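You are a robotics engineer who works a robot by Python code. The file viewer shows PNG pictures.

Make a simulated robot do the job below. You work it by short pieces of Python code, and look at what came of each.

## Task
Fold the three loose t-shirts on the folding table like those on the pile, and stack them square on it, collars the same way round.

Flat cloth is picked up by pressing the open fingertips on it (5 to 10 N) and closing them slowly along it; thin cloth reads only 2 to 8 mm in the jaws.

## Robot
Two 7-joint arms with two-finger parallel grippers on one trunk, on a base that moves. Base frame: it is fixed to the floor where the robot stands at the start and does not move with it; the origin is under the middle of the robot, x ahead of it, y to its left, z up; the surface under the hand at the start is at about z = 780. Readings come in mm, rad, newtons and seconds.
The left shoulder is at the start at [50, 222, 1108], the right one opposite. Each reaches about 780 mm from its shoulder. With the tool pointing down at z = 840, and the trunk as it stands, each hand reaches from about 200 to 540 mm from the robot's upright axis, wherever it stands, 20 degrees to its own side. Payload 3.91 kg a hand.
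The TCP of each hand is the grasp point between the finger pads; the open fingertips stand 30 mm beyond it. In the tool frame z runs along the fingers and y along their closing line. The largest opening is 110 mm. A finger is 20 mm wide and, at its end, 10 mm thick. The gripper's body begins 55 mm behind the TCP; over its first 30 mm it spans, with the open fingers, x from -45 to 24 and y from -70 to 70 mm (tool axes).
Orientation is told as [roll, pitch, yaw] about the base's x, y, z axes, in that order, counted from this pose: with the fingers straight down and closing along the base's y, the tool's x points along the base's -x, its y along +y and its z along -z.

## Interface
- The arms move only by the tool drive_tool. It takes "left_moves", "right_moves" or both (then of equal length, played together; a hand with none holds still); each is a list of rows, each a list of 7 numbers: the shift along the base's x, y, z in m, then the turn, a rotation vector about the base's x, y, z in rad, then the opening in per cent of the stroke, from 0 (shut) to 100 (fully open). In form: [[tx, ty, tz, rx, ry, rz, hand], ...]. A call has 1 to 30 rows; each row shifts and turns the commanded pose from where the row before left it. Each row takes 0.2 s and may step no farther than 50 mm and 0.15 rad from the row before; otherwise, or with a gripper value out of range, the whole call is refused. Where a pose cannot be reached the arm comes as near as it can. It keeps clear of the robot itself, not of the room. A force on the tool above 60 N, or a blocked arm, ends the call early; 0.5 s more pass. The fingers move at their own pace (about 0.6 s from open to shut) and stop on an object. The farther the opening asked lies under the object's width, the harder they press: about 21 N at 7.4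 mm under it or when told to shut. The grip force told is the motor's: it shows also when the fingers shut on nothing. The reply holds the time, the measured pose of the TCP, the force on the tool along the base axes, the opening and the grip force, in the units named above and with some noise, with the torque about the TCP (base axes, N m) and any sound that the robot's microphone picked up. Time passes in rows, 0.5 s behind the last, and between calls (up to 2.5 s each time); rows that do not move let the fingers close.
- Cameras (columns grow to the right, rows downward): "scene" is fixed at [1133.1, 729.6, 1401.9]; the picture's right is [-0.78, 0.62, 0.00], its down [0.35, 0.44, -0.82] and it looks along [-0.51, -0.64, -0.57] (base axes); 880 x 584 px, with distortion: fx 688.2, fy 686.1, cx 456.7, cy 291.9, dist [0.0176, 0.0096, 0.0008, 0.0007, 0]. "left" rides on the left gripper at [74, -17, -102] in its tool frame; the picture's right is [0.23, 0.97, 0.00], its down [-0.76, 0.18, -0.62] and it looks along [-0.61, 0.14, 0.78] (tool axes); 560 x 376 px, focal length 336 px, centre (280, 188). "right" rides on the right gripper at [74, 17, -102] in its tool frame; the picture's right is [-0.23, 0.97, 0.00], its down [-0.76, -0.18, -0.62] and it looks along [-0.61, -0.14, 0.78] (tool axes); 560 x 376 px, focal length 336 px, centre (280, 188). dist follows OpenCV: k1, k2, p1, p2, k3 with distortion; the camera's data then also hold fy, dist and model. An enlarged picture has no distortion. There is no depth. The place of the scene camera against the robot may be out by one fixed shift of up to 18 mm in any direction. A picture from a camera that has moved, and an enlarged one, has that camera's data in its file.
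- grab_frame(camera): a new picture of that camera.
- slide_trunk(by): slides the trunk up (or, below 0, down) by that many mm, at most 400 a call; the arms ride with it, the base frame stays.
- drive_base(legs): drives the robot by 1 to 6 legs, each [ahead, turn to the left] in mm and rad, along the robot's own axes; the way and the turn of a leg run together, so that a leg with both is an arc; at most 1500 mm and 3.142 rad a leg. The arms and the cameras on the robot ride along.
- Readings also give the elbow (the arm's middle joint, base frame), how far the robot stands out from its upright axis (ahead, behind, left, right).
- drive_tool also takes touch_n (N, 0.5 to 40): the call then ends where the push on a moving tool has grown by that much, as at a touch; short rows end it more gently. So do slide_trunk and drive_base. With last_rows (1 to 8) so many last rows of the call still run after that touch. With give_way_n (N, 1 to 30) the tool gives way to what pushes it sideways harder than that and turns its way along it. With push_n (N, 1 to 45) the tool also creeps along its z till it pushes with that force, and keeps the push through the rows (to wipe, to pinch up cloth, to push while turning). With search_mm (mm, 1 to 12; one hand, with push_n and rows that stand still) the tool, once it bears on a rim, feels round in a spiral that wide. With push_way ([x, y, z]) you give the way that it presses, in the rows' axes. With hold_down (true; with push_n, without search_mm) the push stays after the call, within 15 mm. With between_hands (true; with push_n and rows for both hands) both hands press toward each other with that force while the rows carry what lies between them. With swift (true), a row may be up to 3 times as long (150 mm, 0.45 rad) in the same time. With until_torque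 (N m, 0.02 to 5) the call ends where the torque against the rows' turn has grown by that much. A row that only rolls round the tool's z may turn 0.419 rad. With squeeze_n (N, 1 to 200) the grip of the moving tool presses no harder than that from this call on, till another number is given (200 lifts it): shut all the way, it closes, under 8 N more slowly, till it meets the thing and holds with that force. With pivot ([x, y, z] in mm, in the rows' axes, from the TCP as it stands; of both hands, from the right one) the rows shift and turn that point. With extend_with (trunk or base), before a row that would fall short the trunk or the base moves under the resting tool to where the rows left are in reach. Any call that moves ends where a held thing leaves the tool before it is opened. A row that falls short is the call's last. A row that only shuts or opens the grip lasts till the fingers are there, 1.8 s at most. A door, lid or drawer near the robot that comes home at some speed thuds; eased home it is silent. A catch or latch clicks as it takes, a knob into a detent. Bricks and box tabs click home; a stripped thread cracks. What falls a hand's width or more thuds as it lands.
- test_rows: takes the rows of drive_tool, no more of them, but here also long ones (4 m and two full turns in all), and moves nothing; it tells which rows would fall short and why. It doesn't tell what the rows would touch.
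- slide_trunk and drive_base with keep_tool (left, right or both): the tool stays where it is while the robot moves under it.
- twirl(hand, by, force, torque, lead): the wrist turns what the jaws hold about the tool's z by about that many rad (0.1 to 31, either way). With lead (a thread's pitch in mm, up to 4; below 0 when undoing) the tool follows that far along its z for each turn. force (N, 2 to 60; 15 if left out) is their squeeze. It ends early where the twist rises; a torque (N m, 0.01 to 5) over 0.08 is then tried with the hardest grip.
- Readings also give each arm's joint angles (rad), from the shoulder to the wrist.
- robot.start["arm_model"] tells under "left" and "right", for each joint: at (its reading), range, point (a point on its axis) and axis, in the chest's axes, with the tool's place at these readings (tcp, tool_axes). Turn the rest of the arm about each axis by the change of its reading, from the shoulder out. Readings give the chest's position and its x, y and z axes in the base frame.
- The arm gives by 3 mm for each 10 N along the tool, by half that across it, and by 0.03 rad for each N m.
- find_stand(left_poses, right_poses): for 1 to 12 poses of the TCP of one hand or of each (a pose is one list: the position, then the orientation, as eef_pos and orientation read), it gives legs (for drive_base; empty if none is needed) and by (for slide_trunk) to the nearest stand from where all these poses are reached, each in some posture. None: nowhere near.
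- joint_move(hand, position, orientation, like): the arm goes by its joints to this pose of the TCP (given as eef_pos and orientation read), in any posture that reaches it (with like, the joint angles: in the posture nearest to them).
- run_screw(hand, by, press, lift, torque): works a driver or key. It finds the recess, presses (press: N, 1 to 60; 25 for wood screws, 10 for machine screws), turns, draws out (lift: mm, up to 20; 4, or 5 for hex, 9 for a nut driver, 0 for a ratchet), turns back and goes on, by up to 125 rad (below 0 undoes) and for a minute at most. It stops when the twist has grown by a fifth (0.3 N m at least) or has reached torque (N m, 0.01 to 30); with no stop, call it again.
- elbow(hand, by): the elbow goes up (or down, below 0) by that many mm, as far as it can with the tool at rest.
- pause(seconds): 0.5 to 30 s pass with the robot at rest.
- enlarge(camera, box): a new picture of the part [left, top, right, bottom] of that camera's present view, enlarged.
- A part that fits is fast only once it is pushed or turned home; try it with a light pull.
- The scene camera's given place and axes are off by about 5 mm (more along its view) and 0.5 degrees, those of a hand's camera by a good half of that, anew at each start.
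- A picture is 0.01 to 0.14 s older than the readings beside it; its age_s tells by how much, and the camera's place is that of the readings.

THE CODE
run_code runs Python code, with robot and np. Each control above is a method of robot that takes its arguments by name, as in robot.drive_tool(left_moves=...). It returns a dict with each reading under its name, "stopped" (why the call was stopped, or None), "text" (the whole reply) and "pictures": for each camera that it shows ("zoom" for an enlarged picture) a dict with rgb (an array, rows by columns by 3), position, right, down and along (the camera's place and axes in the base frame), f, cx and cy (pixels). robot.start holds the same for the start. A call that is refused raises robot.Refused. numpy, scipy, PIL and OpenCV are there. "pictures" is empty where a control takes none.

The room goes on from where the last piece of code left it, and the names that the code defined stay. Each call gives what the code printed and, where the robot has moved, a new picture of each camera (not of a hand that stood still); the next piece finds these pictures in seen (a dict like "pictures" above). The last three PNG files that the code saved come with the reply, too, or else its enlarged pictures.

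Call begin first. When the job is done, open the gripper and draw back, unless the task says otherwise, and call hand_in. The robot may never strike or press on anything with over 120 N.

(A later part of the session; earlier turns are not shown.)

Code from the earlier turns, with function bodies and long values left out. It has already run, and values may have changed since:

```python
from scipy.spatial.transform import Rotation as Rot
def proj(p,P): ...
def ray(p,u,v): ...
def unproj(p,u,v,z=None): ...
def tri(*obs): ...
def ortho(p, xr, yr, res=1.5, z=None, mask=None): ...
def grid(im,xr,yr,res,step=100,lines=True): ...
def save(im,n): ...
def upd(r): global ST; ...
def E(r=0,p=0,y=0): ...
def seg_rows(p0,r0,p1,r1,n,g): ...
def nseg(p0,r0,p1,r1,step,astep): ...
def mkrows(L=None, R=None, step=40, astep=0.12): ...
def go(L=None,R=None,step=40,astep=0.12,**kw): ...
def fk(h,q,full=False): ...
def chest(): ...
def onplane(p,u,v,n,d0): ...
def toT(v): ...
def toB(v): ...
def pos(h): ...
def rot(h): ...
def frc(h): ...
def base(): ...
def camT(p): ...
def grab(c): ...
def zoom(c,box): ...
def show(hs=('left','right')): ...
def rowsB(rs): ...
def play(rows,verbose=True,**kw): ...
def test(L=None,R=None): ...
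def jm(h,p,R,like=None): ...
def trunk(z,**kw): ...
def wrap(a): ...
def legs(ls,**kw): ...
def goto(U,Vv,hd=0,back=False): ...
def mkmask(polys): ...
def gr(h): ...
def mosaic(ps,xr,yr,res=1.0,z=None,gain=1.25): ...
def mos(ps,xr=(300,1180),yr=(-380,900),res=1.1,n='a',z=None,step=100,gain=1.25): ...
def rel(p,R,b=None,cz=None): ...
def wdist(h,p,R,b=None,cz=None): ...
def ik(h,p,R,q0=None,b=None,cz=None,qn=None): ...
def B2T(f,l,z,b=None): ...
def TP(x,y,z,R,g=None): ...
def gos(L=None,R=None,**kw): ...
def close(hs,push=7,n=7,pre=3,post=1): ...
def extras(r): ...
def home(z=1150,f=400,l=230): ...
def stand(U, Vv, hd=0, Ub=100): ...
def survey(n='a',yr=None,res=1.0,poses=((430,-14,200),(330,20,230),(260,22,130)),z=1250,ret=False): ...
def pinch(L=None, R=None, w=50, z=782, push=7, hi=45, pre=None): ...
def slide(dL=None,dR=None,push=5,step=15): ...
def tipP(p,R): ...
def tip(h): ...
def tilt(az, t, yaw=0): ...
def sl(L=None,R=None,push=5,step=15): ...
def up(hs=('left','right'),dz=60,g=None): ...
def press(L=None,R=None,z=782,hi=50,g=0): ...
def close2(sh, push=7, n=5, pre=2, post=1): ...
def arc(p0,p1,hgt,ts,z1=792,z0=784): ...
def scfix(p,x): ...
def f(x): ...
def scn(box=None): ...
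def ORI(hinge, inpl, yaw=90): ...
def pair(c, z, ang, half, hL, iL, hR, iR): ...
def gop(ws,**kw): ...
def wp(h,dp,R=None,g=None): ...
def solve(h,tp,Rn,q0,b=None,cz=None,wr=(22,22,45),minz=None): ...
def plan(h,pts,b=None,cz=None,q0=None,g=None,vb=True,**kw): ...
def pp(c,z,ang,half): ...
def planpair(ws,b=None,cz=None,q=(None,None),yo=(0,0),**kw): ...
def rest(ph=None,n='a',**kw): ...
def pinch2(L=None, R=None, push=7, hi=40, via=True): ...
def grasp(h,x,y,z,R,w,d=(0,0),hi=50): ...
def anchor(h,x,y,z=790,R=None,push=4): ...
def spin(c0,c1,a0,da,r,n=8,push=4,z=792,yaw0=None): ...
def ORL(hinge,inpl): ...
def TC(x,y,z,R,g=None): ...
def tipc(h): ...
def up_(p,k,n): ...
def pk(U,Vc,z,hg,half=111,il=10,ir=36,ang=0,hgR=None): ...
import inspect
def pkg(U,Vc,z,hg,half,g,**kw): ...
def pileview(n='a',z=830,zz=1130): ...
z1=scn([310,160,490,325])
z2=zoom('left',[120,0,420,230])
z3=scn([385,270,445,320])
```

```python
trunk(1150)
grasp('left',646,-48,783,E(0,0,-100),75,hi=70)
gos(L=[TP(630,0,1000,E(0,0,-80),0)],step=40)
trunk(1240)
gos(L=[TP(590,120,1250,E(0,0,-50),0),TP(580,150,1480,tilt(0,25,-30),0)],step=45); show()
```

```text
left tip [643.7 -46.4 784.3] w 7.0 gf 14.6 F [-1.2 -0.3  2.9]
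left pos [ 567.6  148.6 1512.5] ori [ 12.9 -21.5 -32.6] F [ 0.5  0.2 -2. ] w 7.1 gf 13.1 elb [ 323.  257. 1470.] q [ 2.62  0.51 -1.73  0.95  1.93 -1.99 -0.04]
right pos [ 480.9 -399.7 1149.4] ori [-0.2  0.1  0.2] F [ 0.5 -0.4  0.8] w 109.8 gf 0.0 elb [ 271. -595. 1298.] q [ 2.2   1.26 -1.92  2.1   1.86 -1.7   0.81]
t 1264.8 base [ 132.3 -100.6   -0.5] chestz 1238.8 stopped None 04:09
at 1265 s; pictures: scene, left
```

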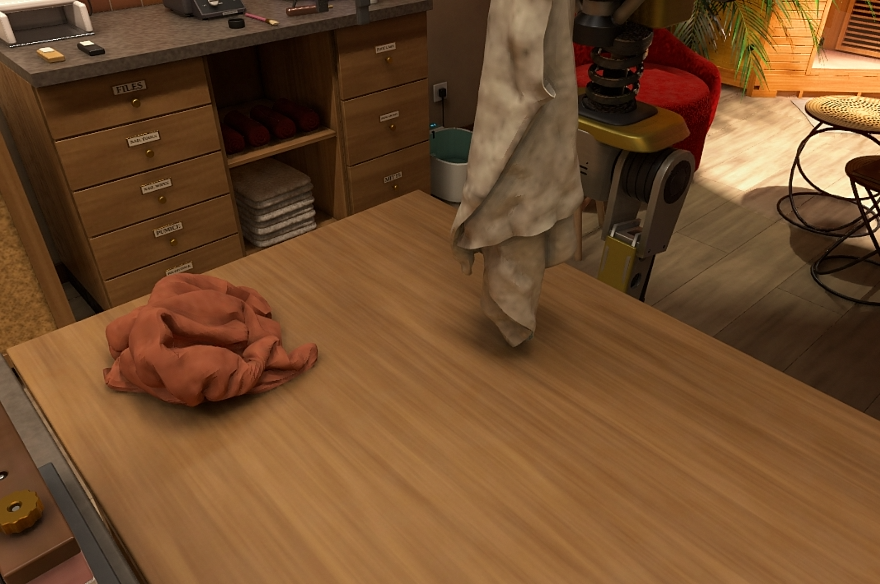

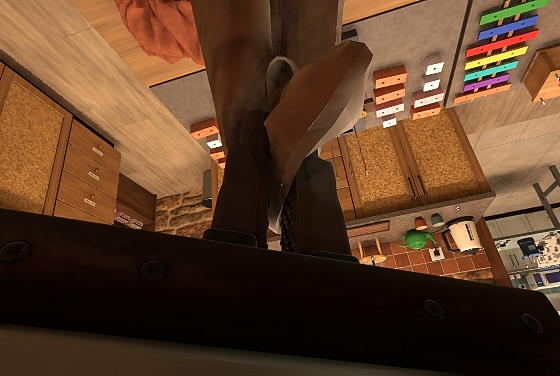

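```python
z1=scn([380,0,680,360]); save(z1['rgb'],'a')
# right camera looking level toward +V
def lookR(az,el): # tool orientation so that the camera's upper half looks along azimuth az with elevation el
    return tilt(az,90+el-22,az)
gos(R=[(np.array([500,-330,1150]),tilt(75,55,75),100)],step=50,astep=0.15)
p=gr('right'); save(up_(p,2,0) if False else np.ascontiguousarray(p['rgb'][::-1,::-1]),'b')
```

```text
at 1270 s; pictures: scene, right, a.png, b.png
```

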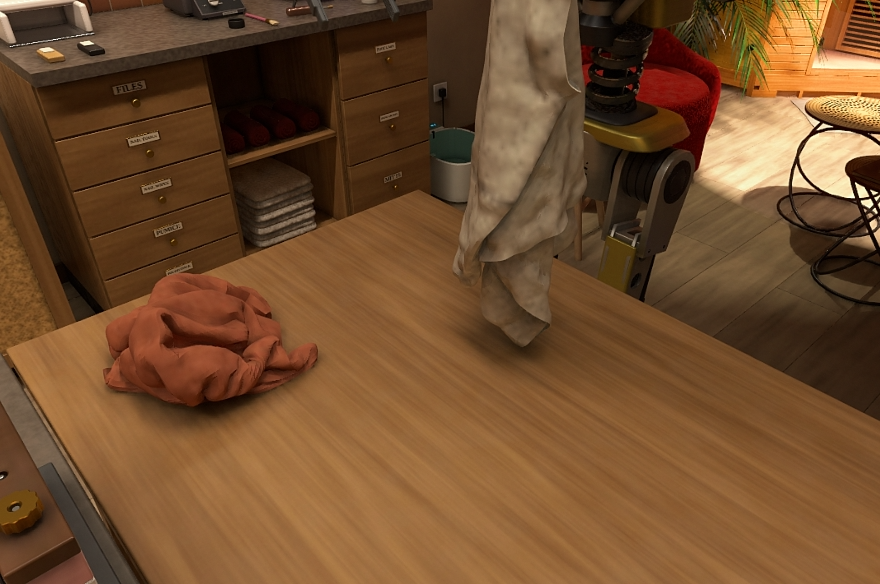

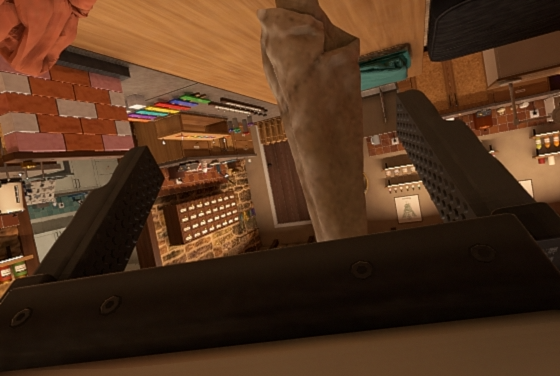

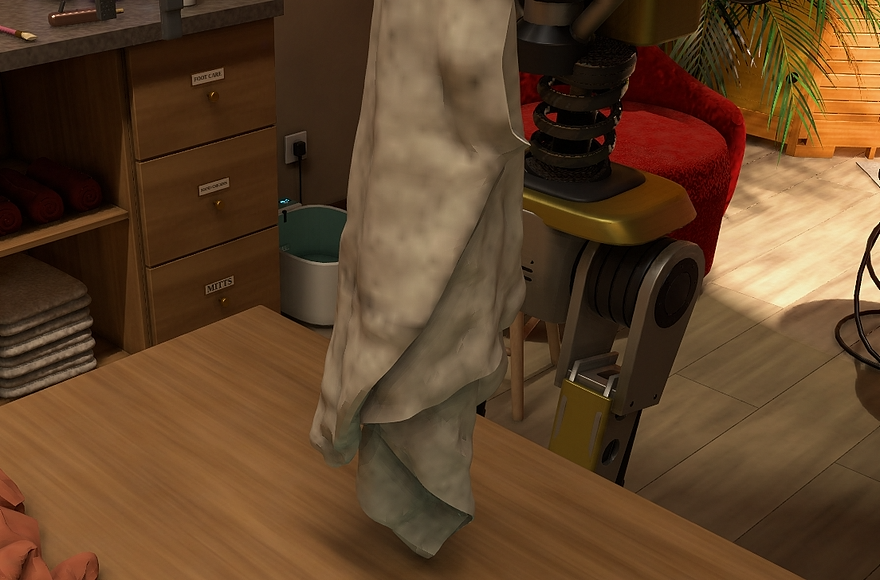

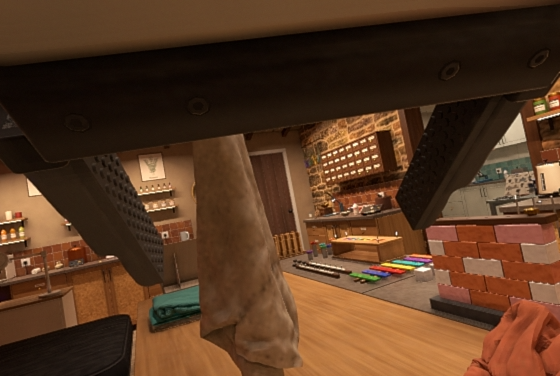

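```python
def virt(p,az,el=0,f=400,w=300,h=560):
    # level virtual view from the same centre
    a=np.radians(az); e=np.radians(el); al=np.array([np.cos(a)*np.cos(e),np.sin(a)*np.cos(e),np.sin(e)]); ri=np.array([np.sin(a),-np.cos(a),0]); dn=np.cross(al,ri)
    u,v=np.meshgrid(np.arange(w)-w/2,np.arange(h)-h/2); P=p['position']+1000*(al+u[...,None]/f*ri+v[...,None]/f*dn)
    q=proj(p,P); import cv2
    im=cv2.remap(p['rgb'],q[...,0].astype(np.float32),q[...,1].astype(np.float32),cv2.INTER_CUBIC); im[q[...,2]<=0]=0
    return dict(rgb=np.clip(im*1.6,0,255).astype(np.uint8),position=p['position'],along=al,right=ri,down=dn,f=f,cx=w/2,cy=h/2)
# right hand rolled so that the picture's long side is upright
Rv=tilt(75,70,75)*Rot.from_euler('z',80,degrees=True)
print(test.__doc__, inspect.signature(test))
gos(R=[(np.array([500,-330,1230]),tilt(78,75,78),100)],step=50,astep=0.15)
pa=gr('right'); va=virt(pa,80,5,f=700,w=400,h=800)
save(va['rgb'],'a')
```

```text
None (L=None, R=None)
at 1272 s; pictures: scene, right, a.png
```

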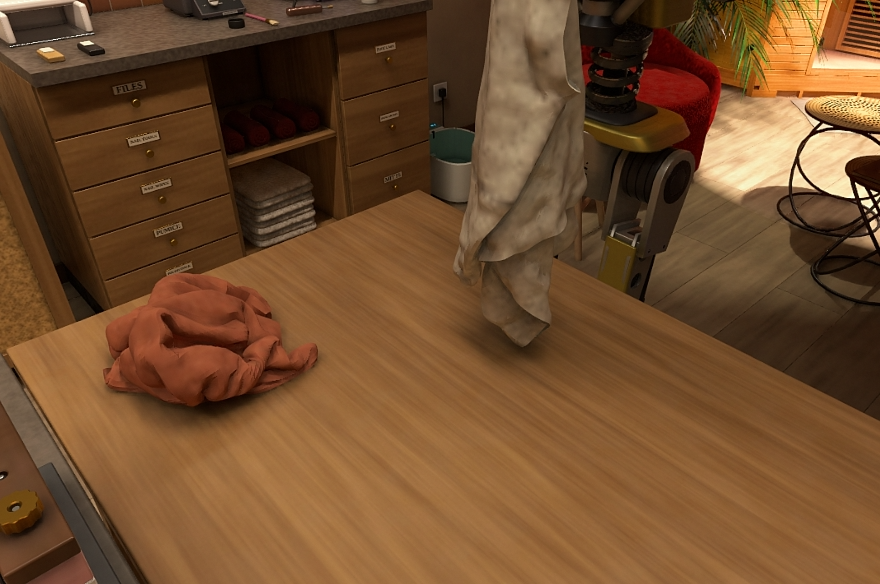

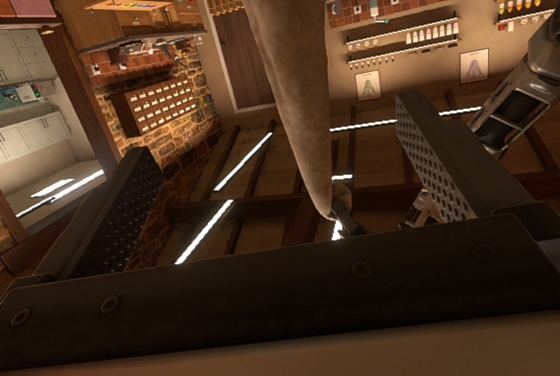

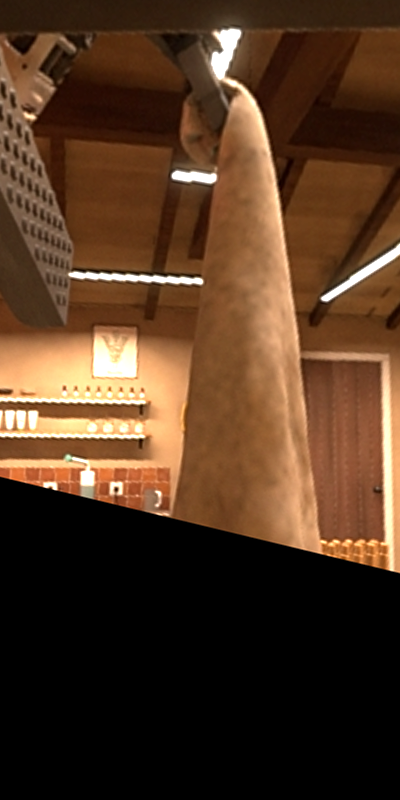

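```python
ps_=scn(); c=tip('left'); n=(ps_['position']-c)[:2]; n=np.append(n/np.linalg.norm(n),0)
for uv in ((573,92),(480,255),(555,235),(525,345),(460,275)): print(uv,onplane(ps_,*uv,n,n@c+40))
z1=scn([500,0,640,130]); save(z1['rgb'],'a')
gos(R=[(np.array([480,-250,1100]),tilt(78,62,78),100)],step=50,astep=0.15)
out=[virt(gr('right'),78,-5,f=700,w=300,h=600)['rgb']]
for yw in (-80,-130):
    gos(L=[TP(580,150,1480,tilt(0,25,yw),0)],step=45,astep=0.15); robot.pause(seconds=0.8)
    out.append(virt(gr('right'),78,-5,f=700,w=300,h=600)['rgb'])
save(np.hstack(out),'b'); show()
```

```text
(573, 92) [ 597.  192. 1163.]
(480, 255) [657. 119. 953.]
(555, 235) [600. 189. 989.]
(525, 345) [616. 169. 816.]
(460, 275) [672. 100. 921.]
left pos [ 567.   150.6 1512.1] ori [  19.9   15.6 -127.2] F [-0.7 -0.3 -1.5] w 6.8 gf 13.5 elb [ 327.  258. 1470.] q [ 2.58  0.52 -1.66  0.96  1.88 -2.02 -1.77]
right pos [ 480.  -249.5 1101.5] ori [ -0.2 -62.2  78.3] F [ 0.4  0.2 -0.1] w 109.8 gf 0.1 elb [ 237. -609. 1242.] q [ 1.72  1.43 -1.94  2.26  2.4  -0.59 -1.13]
t 1277.5 base [ 132.3 -100.6   -0.5] chestz 1239.9 stopped None 04:12
at 1278 s; pictures: scene, right, left, a.png, b.png
```

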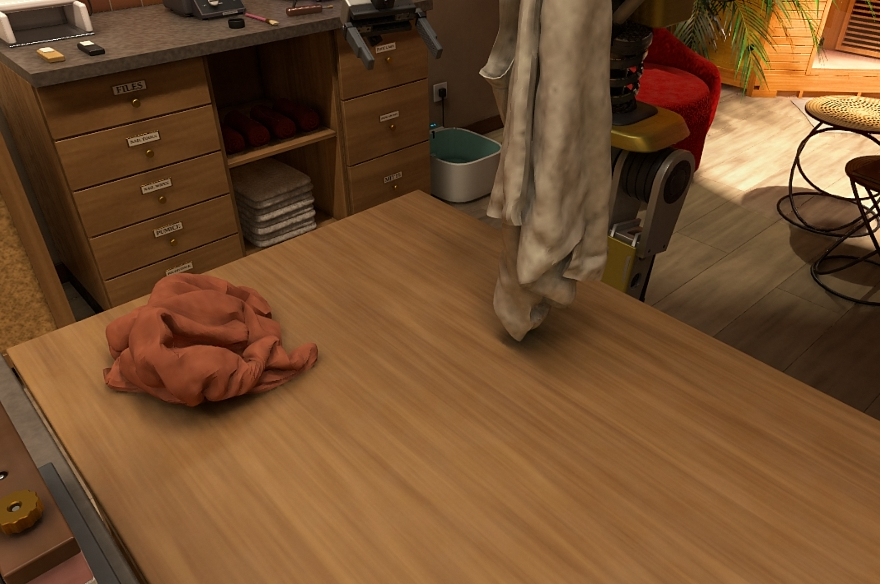

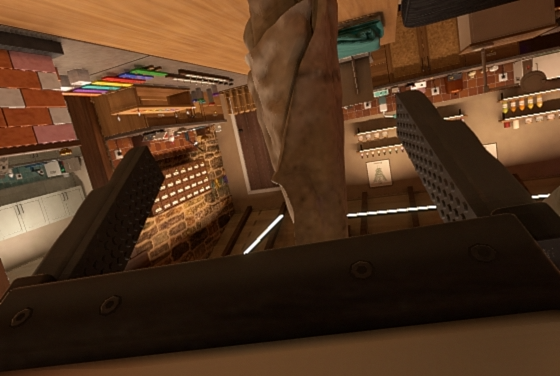

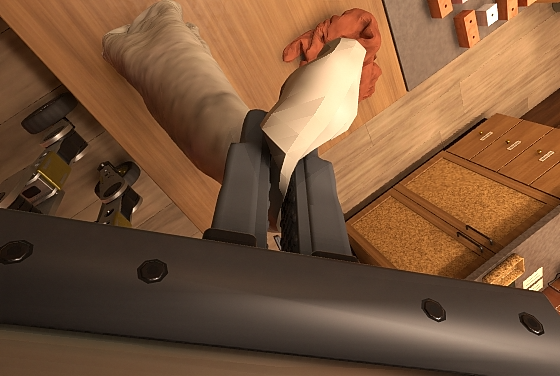

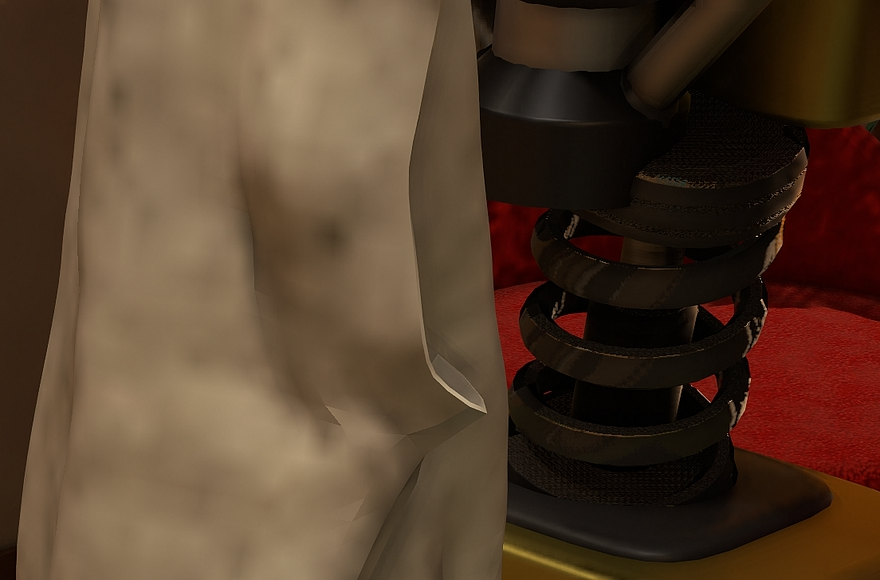

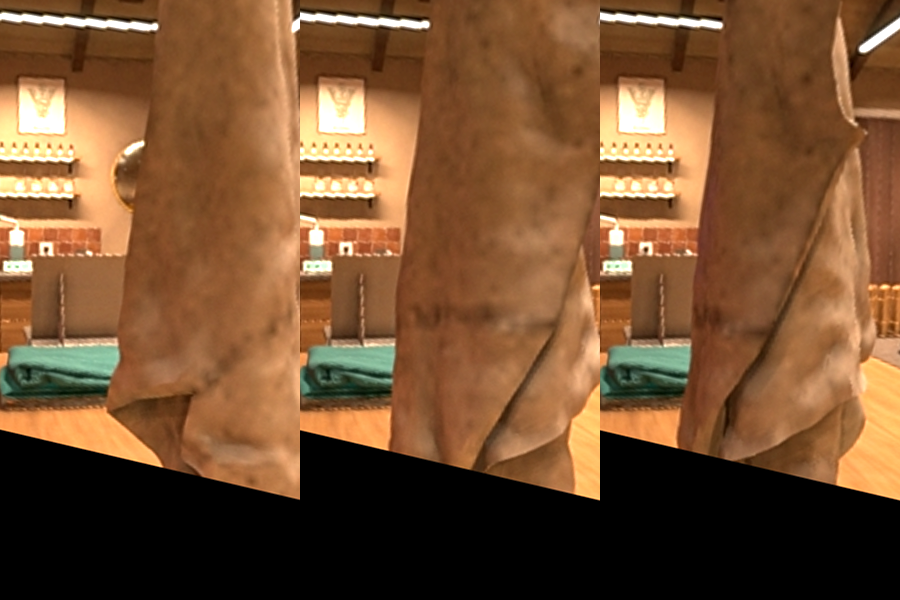

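```python
robot.pause(seconds=1.5)
z1=scn([440,0,620,120]); save(z1['rgb'],'a')
z4=scn([440,160,680,350]); save(z4['rgb'],'c')
z2=zoom('right',[220,120,370,250]); save(up_(z2,2,0),'b'); print(z2['rgb'].shape)
```

```text
(376, 560, 3)
at 1281 s; pictures: scene, a.png, c.png, b.png
```

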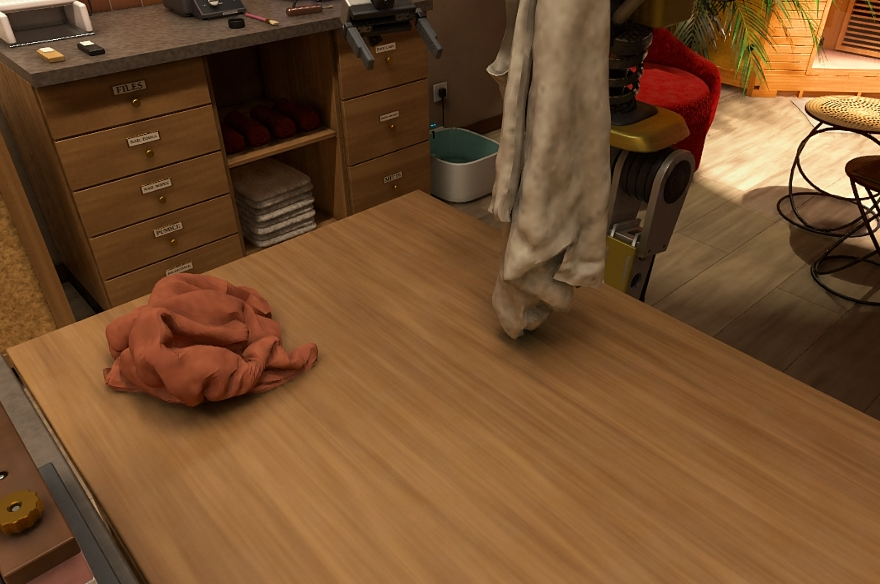

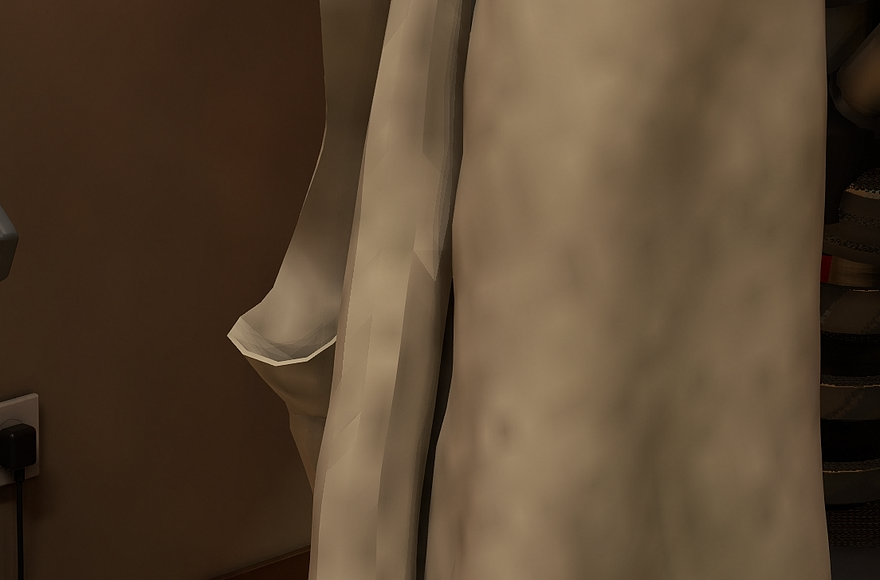

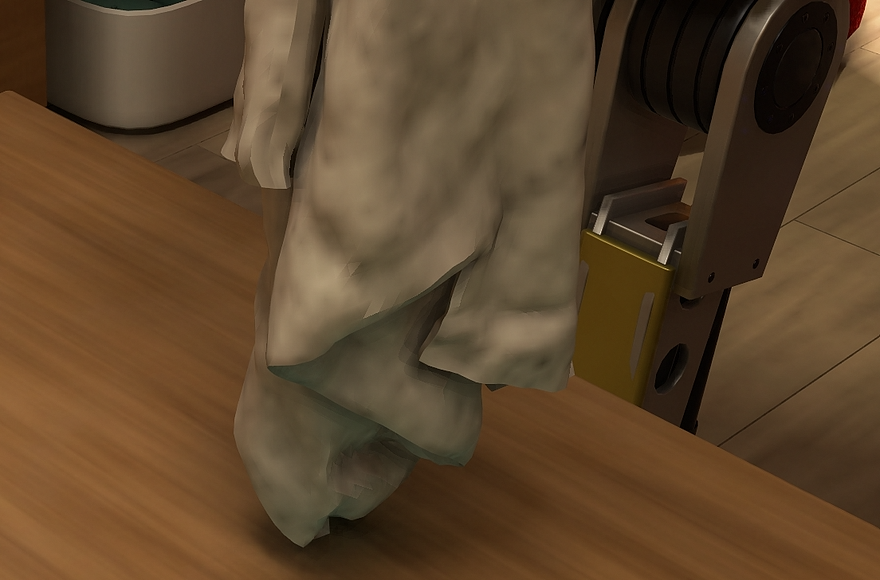

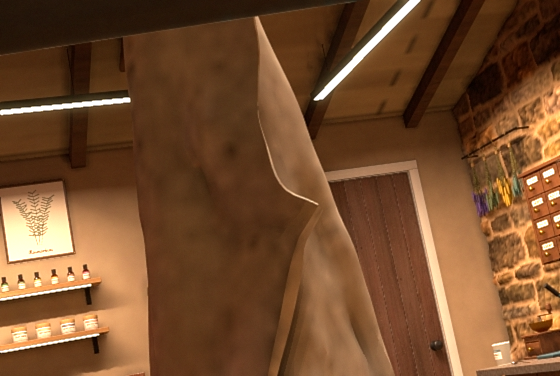

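```python
print(tri((z1,228,335),(z2,242,173)))
pa=gr('right'); va=virt(pa,72,0,f=800,w=400,h=700)
gos(R=[(np.array([690,-130,1080]),tilt(100,62,100),100)],step=50,astep=0.15)
pb=gr('right'); vb=virt(pb,105,0,f=600,w=400,h=700)
save(np.hstack([va['rgb'],vb['rgb']]),'a'); show()
```

```text
(array([ 586.9,   52.1, 1152.9]), [1.3, 1.3])
left pos [ 566.7  150.1 1512.3] ori [  19.9   15.5 -127.1] F [-0.6  0.1 -1.3] w 6.8 gf 13.4 elb [ 326.  255. 1468.] q [ 2.6   0.51 -1.69  0.95  1.9  -2.01 -1.78]
right pos [ 688.3 -128.6 1076.9] ori [  0.1 -62.2  99.8] F [-0.9  0.4  0.3] w 109.8 gf 0.0 elb [ 457. -417. 1188.] q [ 1.38  0.4  -1.44  0.92  2.47 -1.25 -1.47]
t 1282.9 base [ 132.2 -100.7   -0.5] chestz 1237.9 stopped None 04:14
at 1283 s; pictures: scene, right, a.png
```

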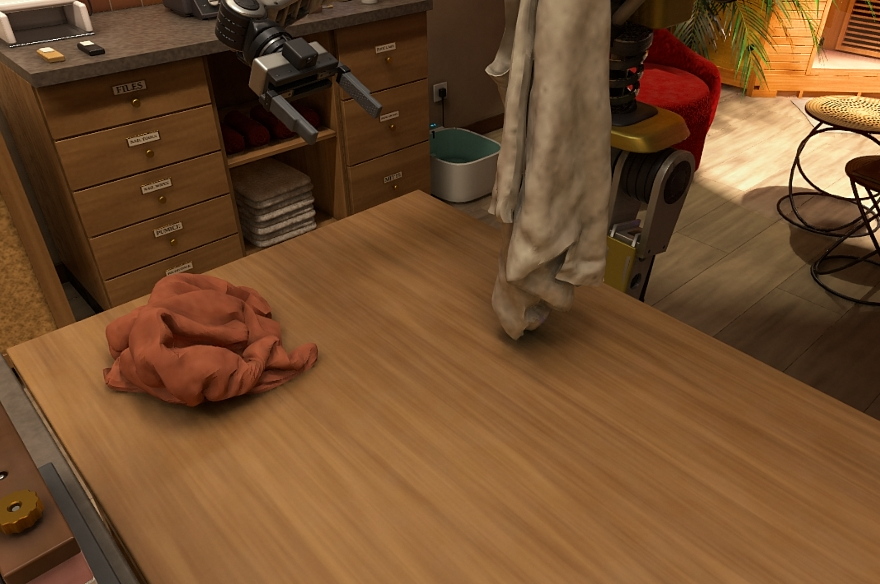

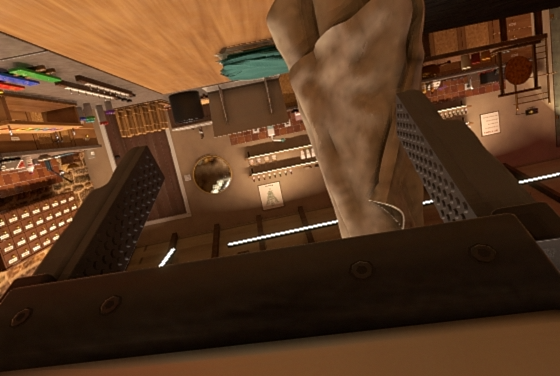

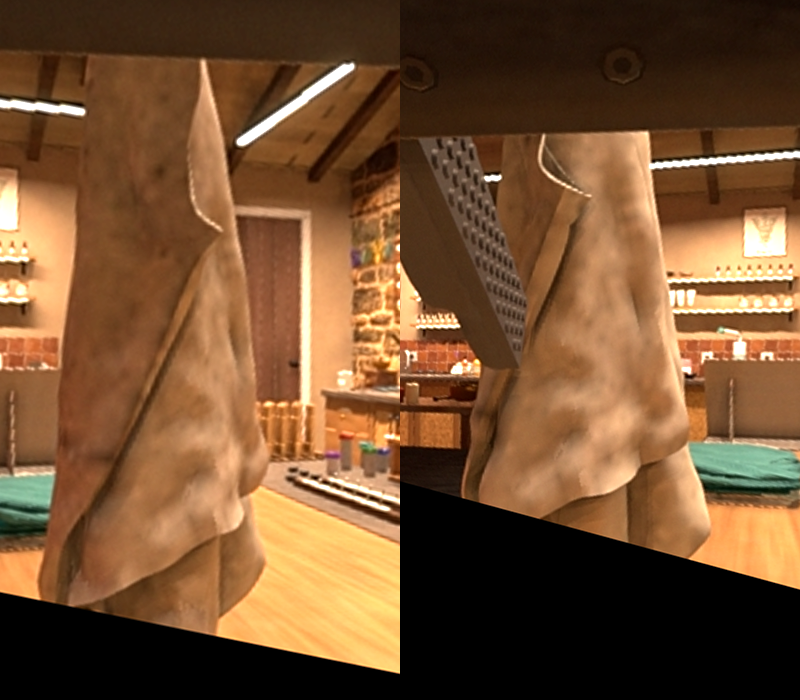

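```python
print([ (j['range']) for j in robot.start['arm_model']['left']['joints']] if 'joints' in robot.start['arm_model']['left'] else robot.start['arm_model']['left'])
gos(R=[(np.array([560,-120,1120]),tilt(90,68,90),100)],step=50,astep=0.15)
gos(L=[TP(580,150,1480,tilt(0,25,-170),0)],step=45,astep=0.08); robot.pause(seconds=2.5)
pb=gr('right'); vb=virt(pb,90,0,f=600,w=400,h=700); save(vb['rgb'],'a'); show()
```

```text
{'at': [-0.33022, 2.08706, 0.51452, 1.84429, 2.07415, -1.56242, 0.48922], 'range': [[-1.15192, 2.96706], [-0.40143, 2.56563], [-2.56563, 2.56563], [0.03491, 2.51327], [-2.86234, 2.86234], [-2.00713, 2.00713], [-3.00197, 3.00197]], 'point': [[50.0, 157.8, 0.0], [50.0, 222.2, 0.0], [64.3, 299.9, 41.7], [116.9, 476.2, 141.4], [206.6, 448.4, 150.3], [379.5, 356.6, 148.7], [379.6, 356.6, 93.7]], 'axis': [[0.0, -1.0, 0.0], [0.946, 0.0, -0.3243], [-0.1601, -0.8697, -0.4669], [0.2201, 0.4297, -0.8758], [-0.8833, 0.4688, 0.0081], [-0.4688, -0.8833, -0.0004], [-0.0004, -0.0003, 1.0]], 'slides': [False, False, False, False, False, False, False], 'tcp': [379.6, 356.7, -41.3], 'tool_axes': [[-1.0, -0.0013, -0.0004], [-0.0013, 1.0, 0.0003], [0.0004, 0.0003, -1.0]]}
left pos [ 567.2  150.3 1513.4] ori [   4.5   24.5 -169. ] F [ 0.5  0.6 -2. ] w 6.7 gf 13.4 elb [ 330.  254. 1468.] q [ 2.58  0.51 -1.66  0.95  1.87 -2.02 -2.48]
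right pos [ 560.9 -119.8 1121.2] ori [  0.2 -68.   89.7] F [-1.3 -0.3 -1.1] w 109.8 gf 0.1 elb [ 387. -527. 1197.] q [ 1.36  0.84 -1.46  1.85  2.36 -0.67 -1.05]
t 1287.1 base [ 132.3 -100.6   -0.5] chestz 1240.5 stopped None 04:15
at 1290 s; pictures: scene, right, left, a.png
```

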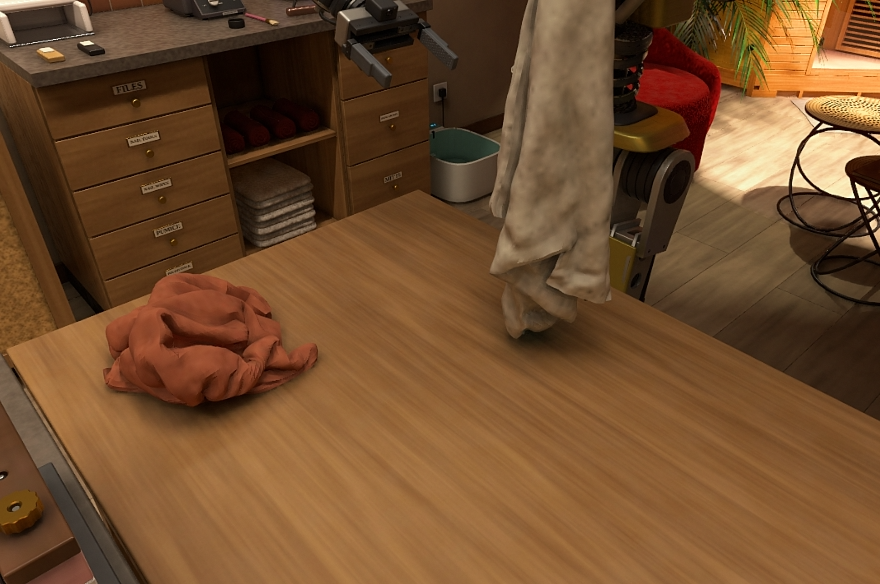

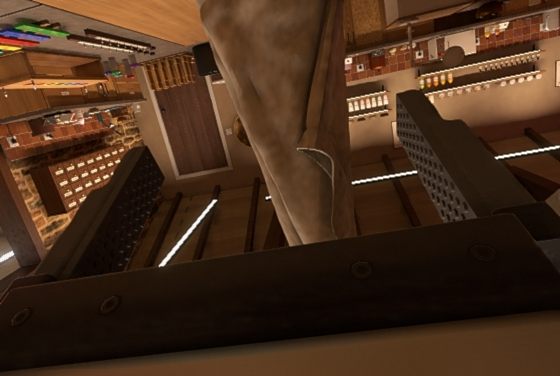

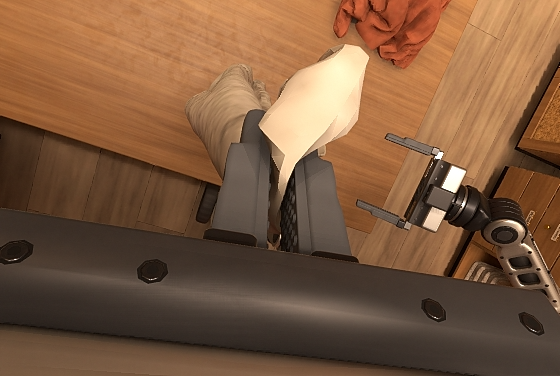

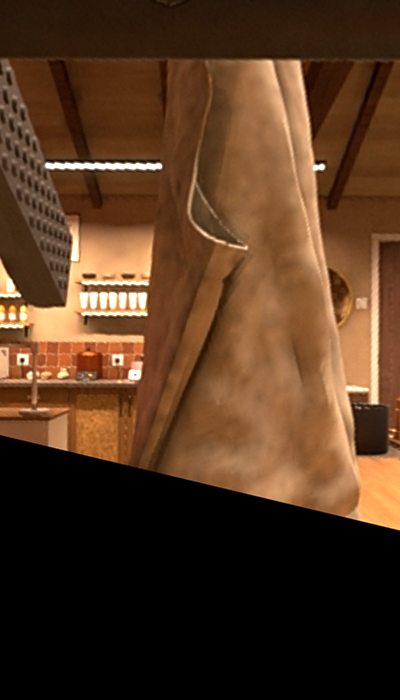

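```python
z1=scn([470,20,560,110]); save(z1['rgb'],'a')
pb=gr('right'); z2=zoom('right',[260,100,380,220]); save(z2['rgb'],'b')
gos(R=[(np.array([620,-70,1120]),tilt(105,68,105),100)],step=50,astep=0.15)
z3=zoom('right',[230,90,400,250]); save(z3['rgb'],'c')
```

```text
at 1291 s; pictures: scene, right, a.png, b.png, c.png
```

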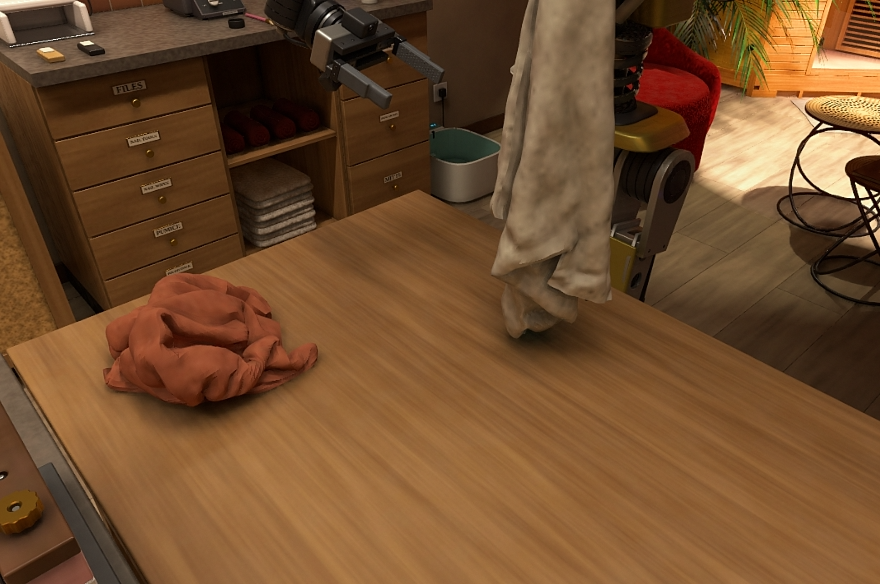

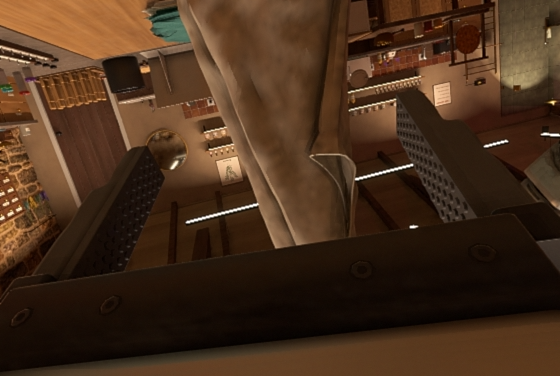

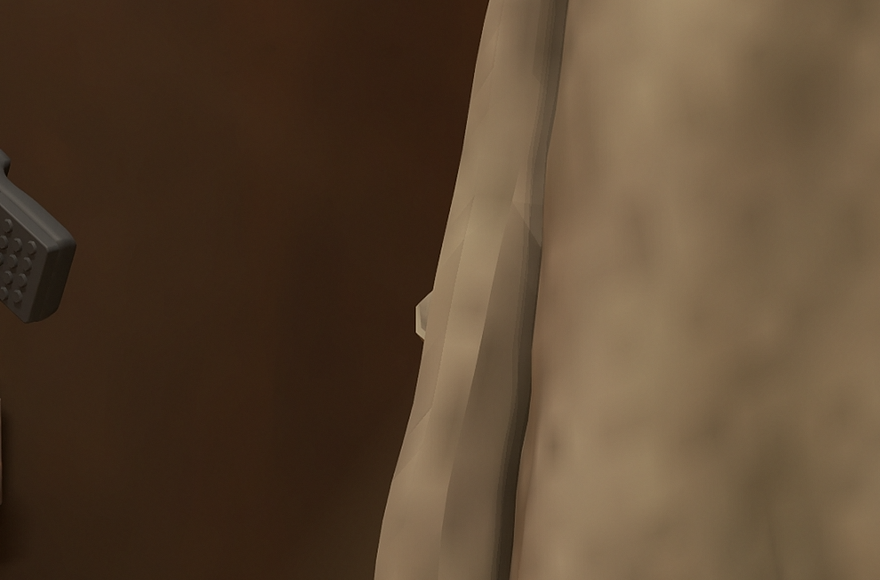

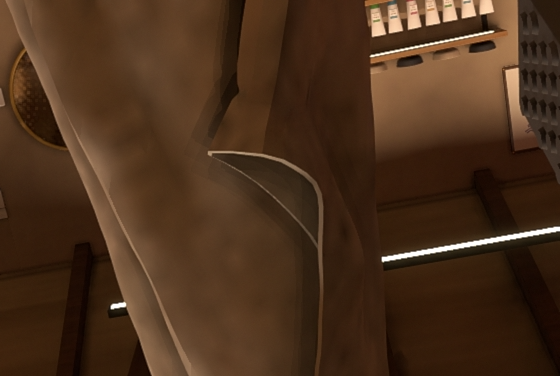

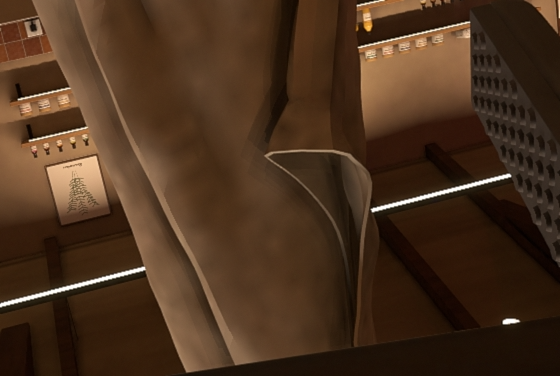

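```python
print(tri((z2,209,153),(z3,267,155)))
print(tri((z2,275,157),(z3,340,152)),tri((z2,275,157),(z3,340,152),(z1,418,320)))
print(tri((z2,318,190),(z3,368,178)))
print(tri((z2,237,92),(z3,287,103)))
print(tri((z2,160,300),(z3,195,270)))
print(z2['position'],z3['position'])
```

```text
(array([ 569.2,   92.4, 1150.2]), [0.2, 0.2])
(array([ 548.4,   69.6, 1151.1]), [0.5, 0.5]) (array([ 550. ,   60.7, 1149. ]), [1.9, 1.3, 0.9])
(array([ 537.5,   75.8, 1164.6]), [0.7, 0.7])
(array([ 556.9,   96.6, 1133.5]), [0.2, 0.2])
(array([ 601.2,  134.1, 1204.9]), [3.9, 3.9])
[ 543.86 -242.36 1092.7 ] [ 635.49 -194.7  1092.  ]
at 1291 s; pictures: none, as the robot has not moved
```

```python
Rg=tilt(118,78,118); a=np.array([np.cos(np.radians(118)),np.sin(np.radians(118))])
c=np.array([543,101.])
gos(R=[TC(*(c-70*a),1143,Rg,65)],step=40,astep=0.12)
gos(R=[TC(*c,1143,Rg,65)],step=18)
p0=gr('right'); save(p0['rgb'],'a')
go(R=[TC(*c,1143,Rg,0)]); play({'right':[[0,0,0,0,0,0,0]]*2})
gos(R=[TC(*(c-50*a),1160,Rg,0)],step=18); show()
```

```text
left pos [ 566.6  150.2 1512.8] ori [   4.5   24.5 -169. ] F [-0.5  0.4 -0.9] w 6.7 gf 13.5 elb [ 330.  254. 1467.] q [ 2.58  0.51 -1.65  0.96  1.87 -2.02 -2.47]
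right pos [ 579.    29.7 1166.7] ori [  0.3 -78.1 117.6] F [-0.6 -0.3 -0.6] w 5.4 gf 3.1 elb [ 469. -338. 1163.] q [ 1.27  0.13 -1.16  1.1   2.42 -1.25 -1.3 ]
t 1297.0 base [ 132.3 -100.6   -0.5] chestz 1242.1 stopped None 04:17
at 1297 s; pictures: scene, right, a.png
```

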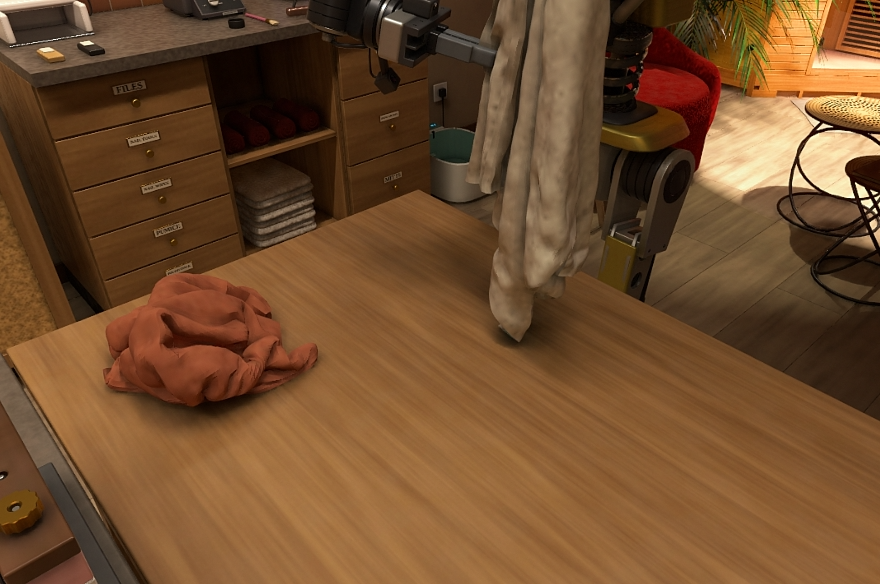

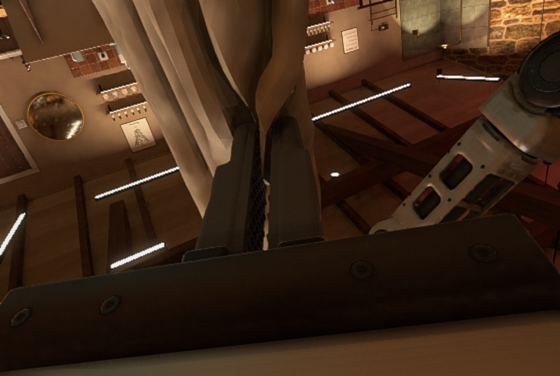

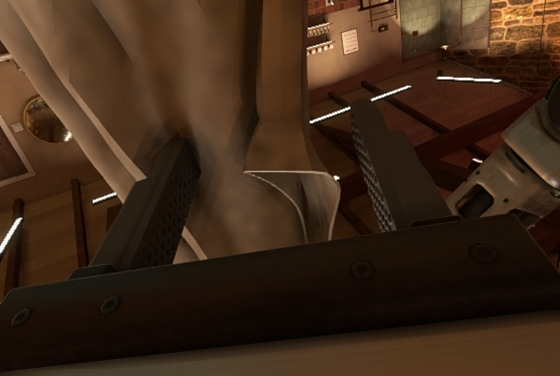

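```python
W=[]
for t in (0.25,0.5,0.75,1.0):
    a=np.radians(18+72*t); W.append(TC(570,150-305*np.sin(a),1480-305*np.cos(a),tilt(118-48*t,78-18*t,118-48*t),0))
gos(L=[TP(580,150,1480,tilt(0,25,-170+20*k),0) for k in (1,2,3,4)],R=W,step=35); show()
z1=scn([300,0,680,360]); save(z1['rgb'],'a')
```

```text
left pos [ 568.6  148.4 1511.5] ori [ 24.8   0.2 -89.7] F [ 0.4 -0.4  0.7] w 6.4 gf 12.8 elb [ 317.  254. 1475.] q [ 2.64  0.5  -1.8   0.96  1.98 -1.96 -1.09]
right pos [ 562.3 -177.8 1492.7] ori [ -0.5 -60.   70.4] F [ 0.5 -0.3 -1. ] w 5.3 gf 3.1 elb [ 379. -488. 1384.] q [ 2.17  0.68 -1.2   1.38  2.24 -1.31 -0.19]
t 1302.4 base [ 132.3 -100.6   -0.5] chestz 1238.9 stopped None 04:19
at 1303 s; pictures: scene, right, left, a.png
```

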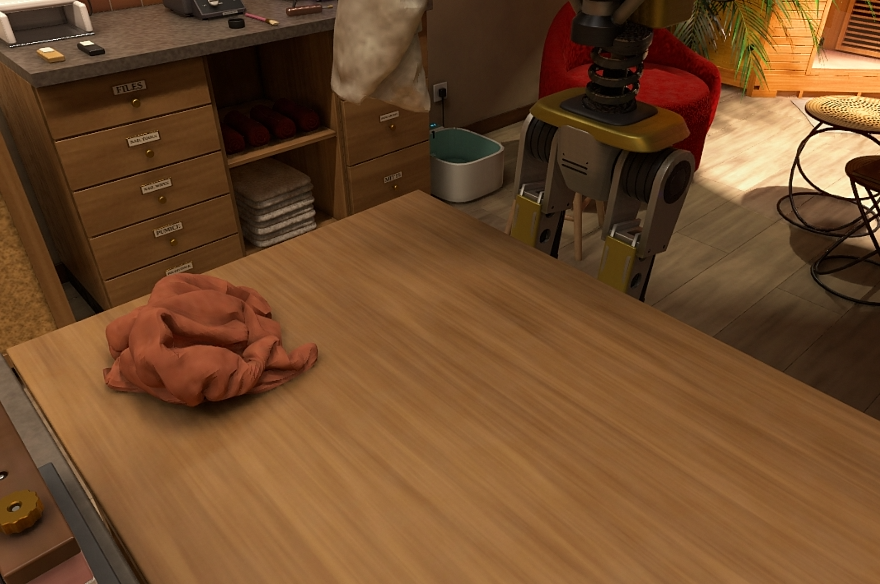

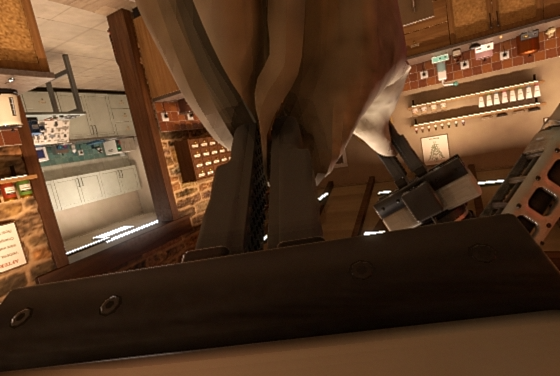

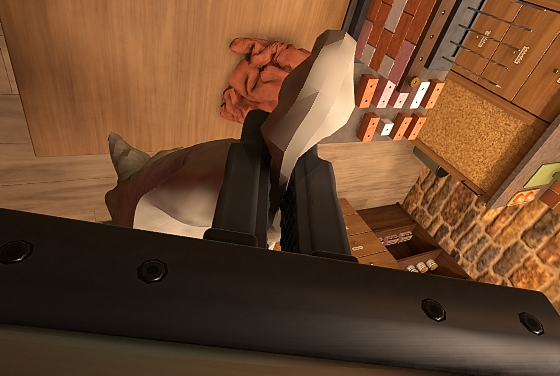

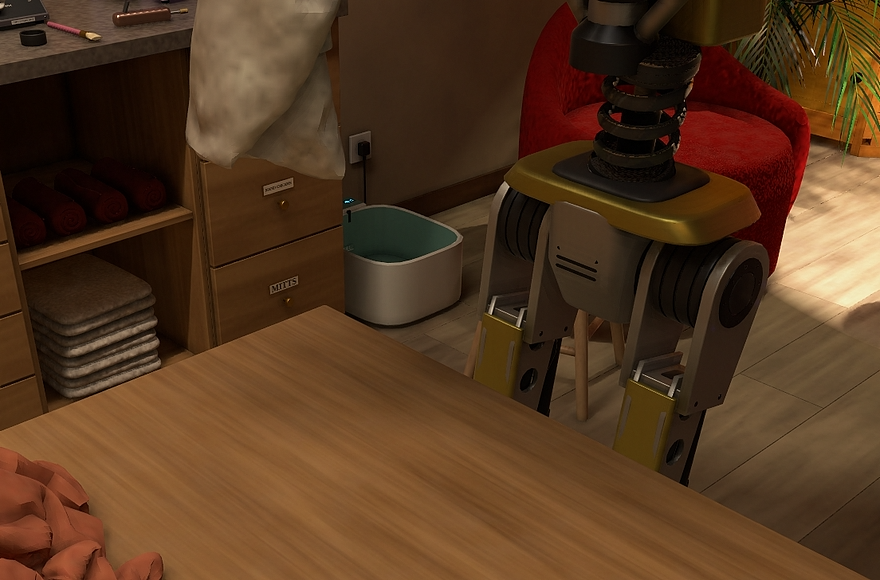

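```python
W=[]
for t in (0.75,0.5,0.25,0.0):
    a=np.radians(14+76*t); W.append(TC(565,150-315*np.sin(a),1480-315*np.cos(a),tilt(118-48*t,78-18*t,118-48*t),0))
gos(L=[TP(580,150,1480,tilt(0,25,-90-20*k),0) for k in (1,2,3,4)],R=W,step=35)
go(R=[(pos('right'),None,35)]); 
gos(R=[(np.array([600,-80,1120]),tilt(100,68,100),100)],step=25,astep=0.15); robot.pause(seconds=2); show()
z3=zoom('right',[200,60,400,250]); save(z3['rgb'],'c')
```

```text
left pos [ 567.4  151.8 1511.9] ori [   4.7   24.6 -169.1] F [-0.1  1.5 -1.5] w 6.4 gf 12.4 elb [ 326.  257. 1465.] q [ 2.59  0.52 -1.66  0.96  1.88 -2.02 -2.47]
right pos [ 601.4  -77.4 1118.4] ori [ -0.6 -68.2 100.9] F [0.1 0.1 0.8] w 109.9 gf 0.1 elb [ 433. -458. 1162.] q [ 1.25  0.55 -1.25  1.48  2.3  -1.   -1.15]
t 1310.4 base [ 132.3 -100.6   -0.5] chestz 1240.1 stopped None 04:21
at 1313 s; pictures: scene, right, left, c.png
```

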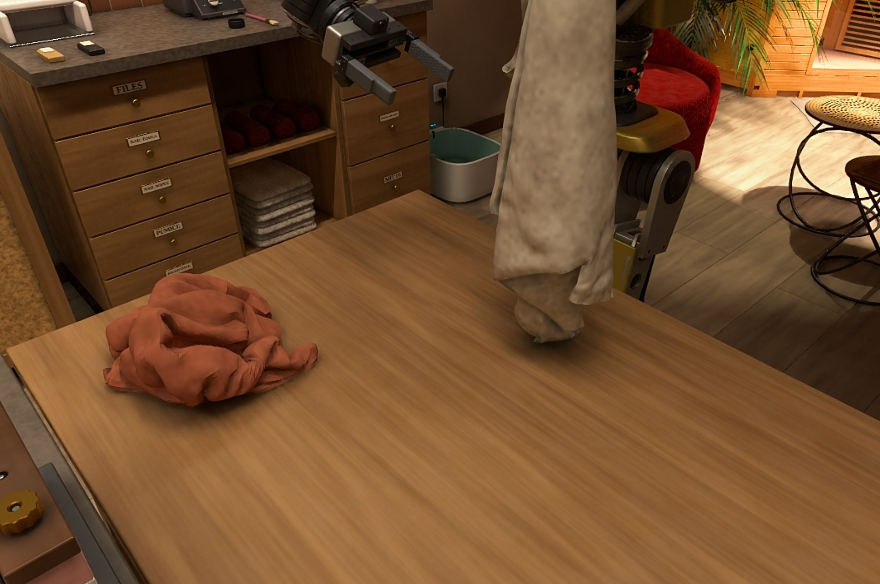

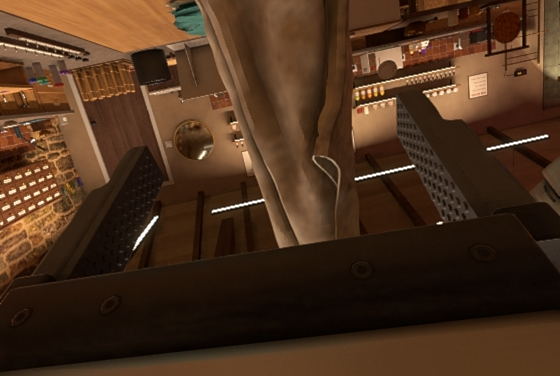

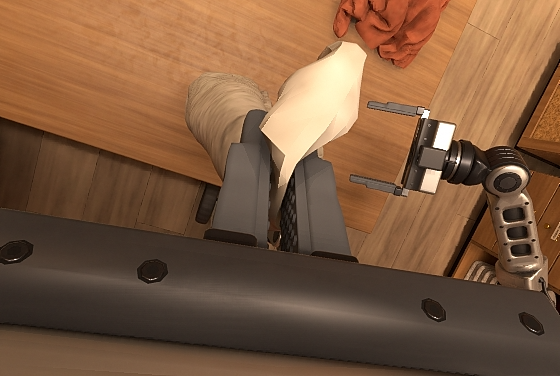

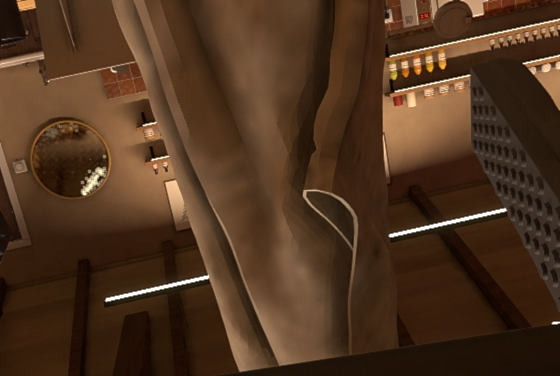

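```python
z1=scn([470,30,550,110]); save(z1['rgb'],'a')
z2=zoom('right',[270,120,370,220]); save(z2['rgb'],'b')
gos(R=[(np.array([540,-50,1130]),tilt(88,70,88),60)],step=50,astep=0.15)
z3=zoom('right',[200,90,360,250]); save(z3['rgb'],'c')
```

```text
at 1314 s; pictures: scene, right, a.png, b.png, c.png
```

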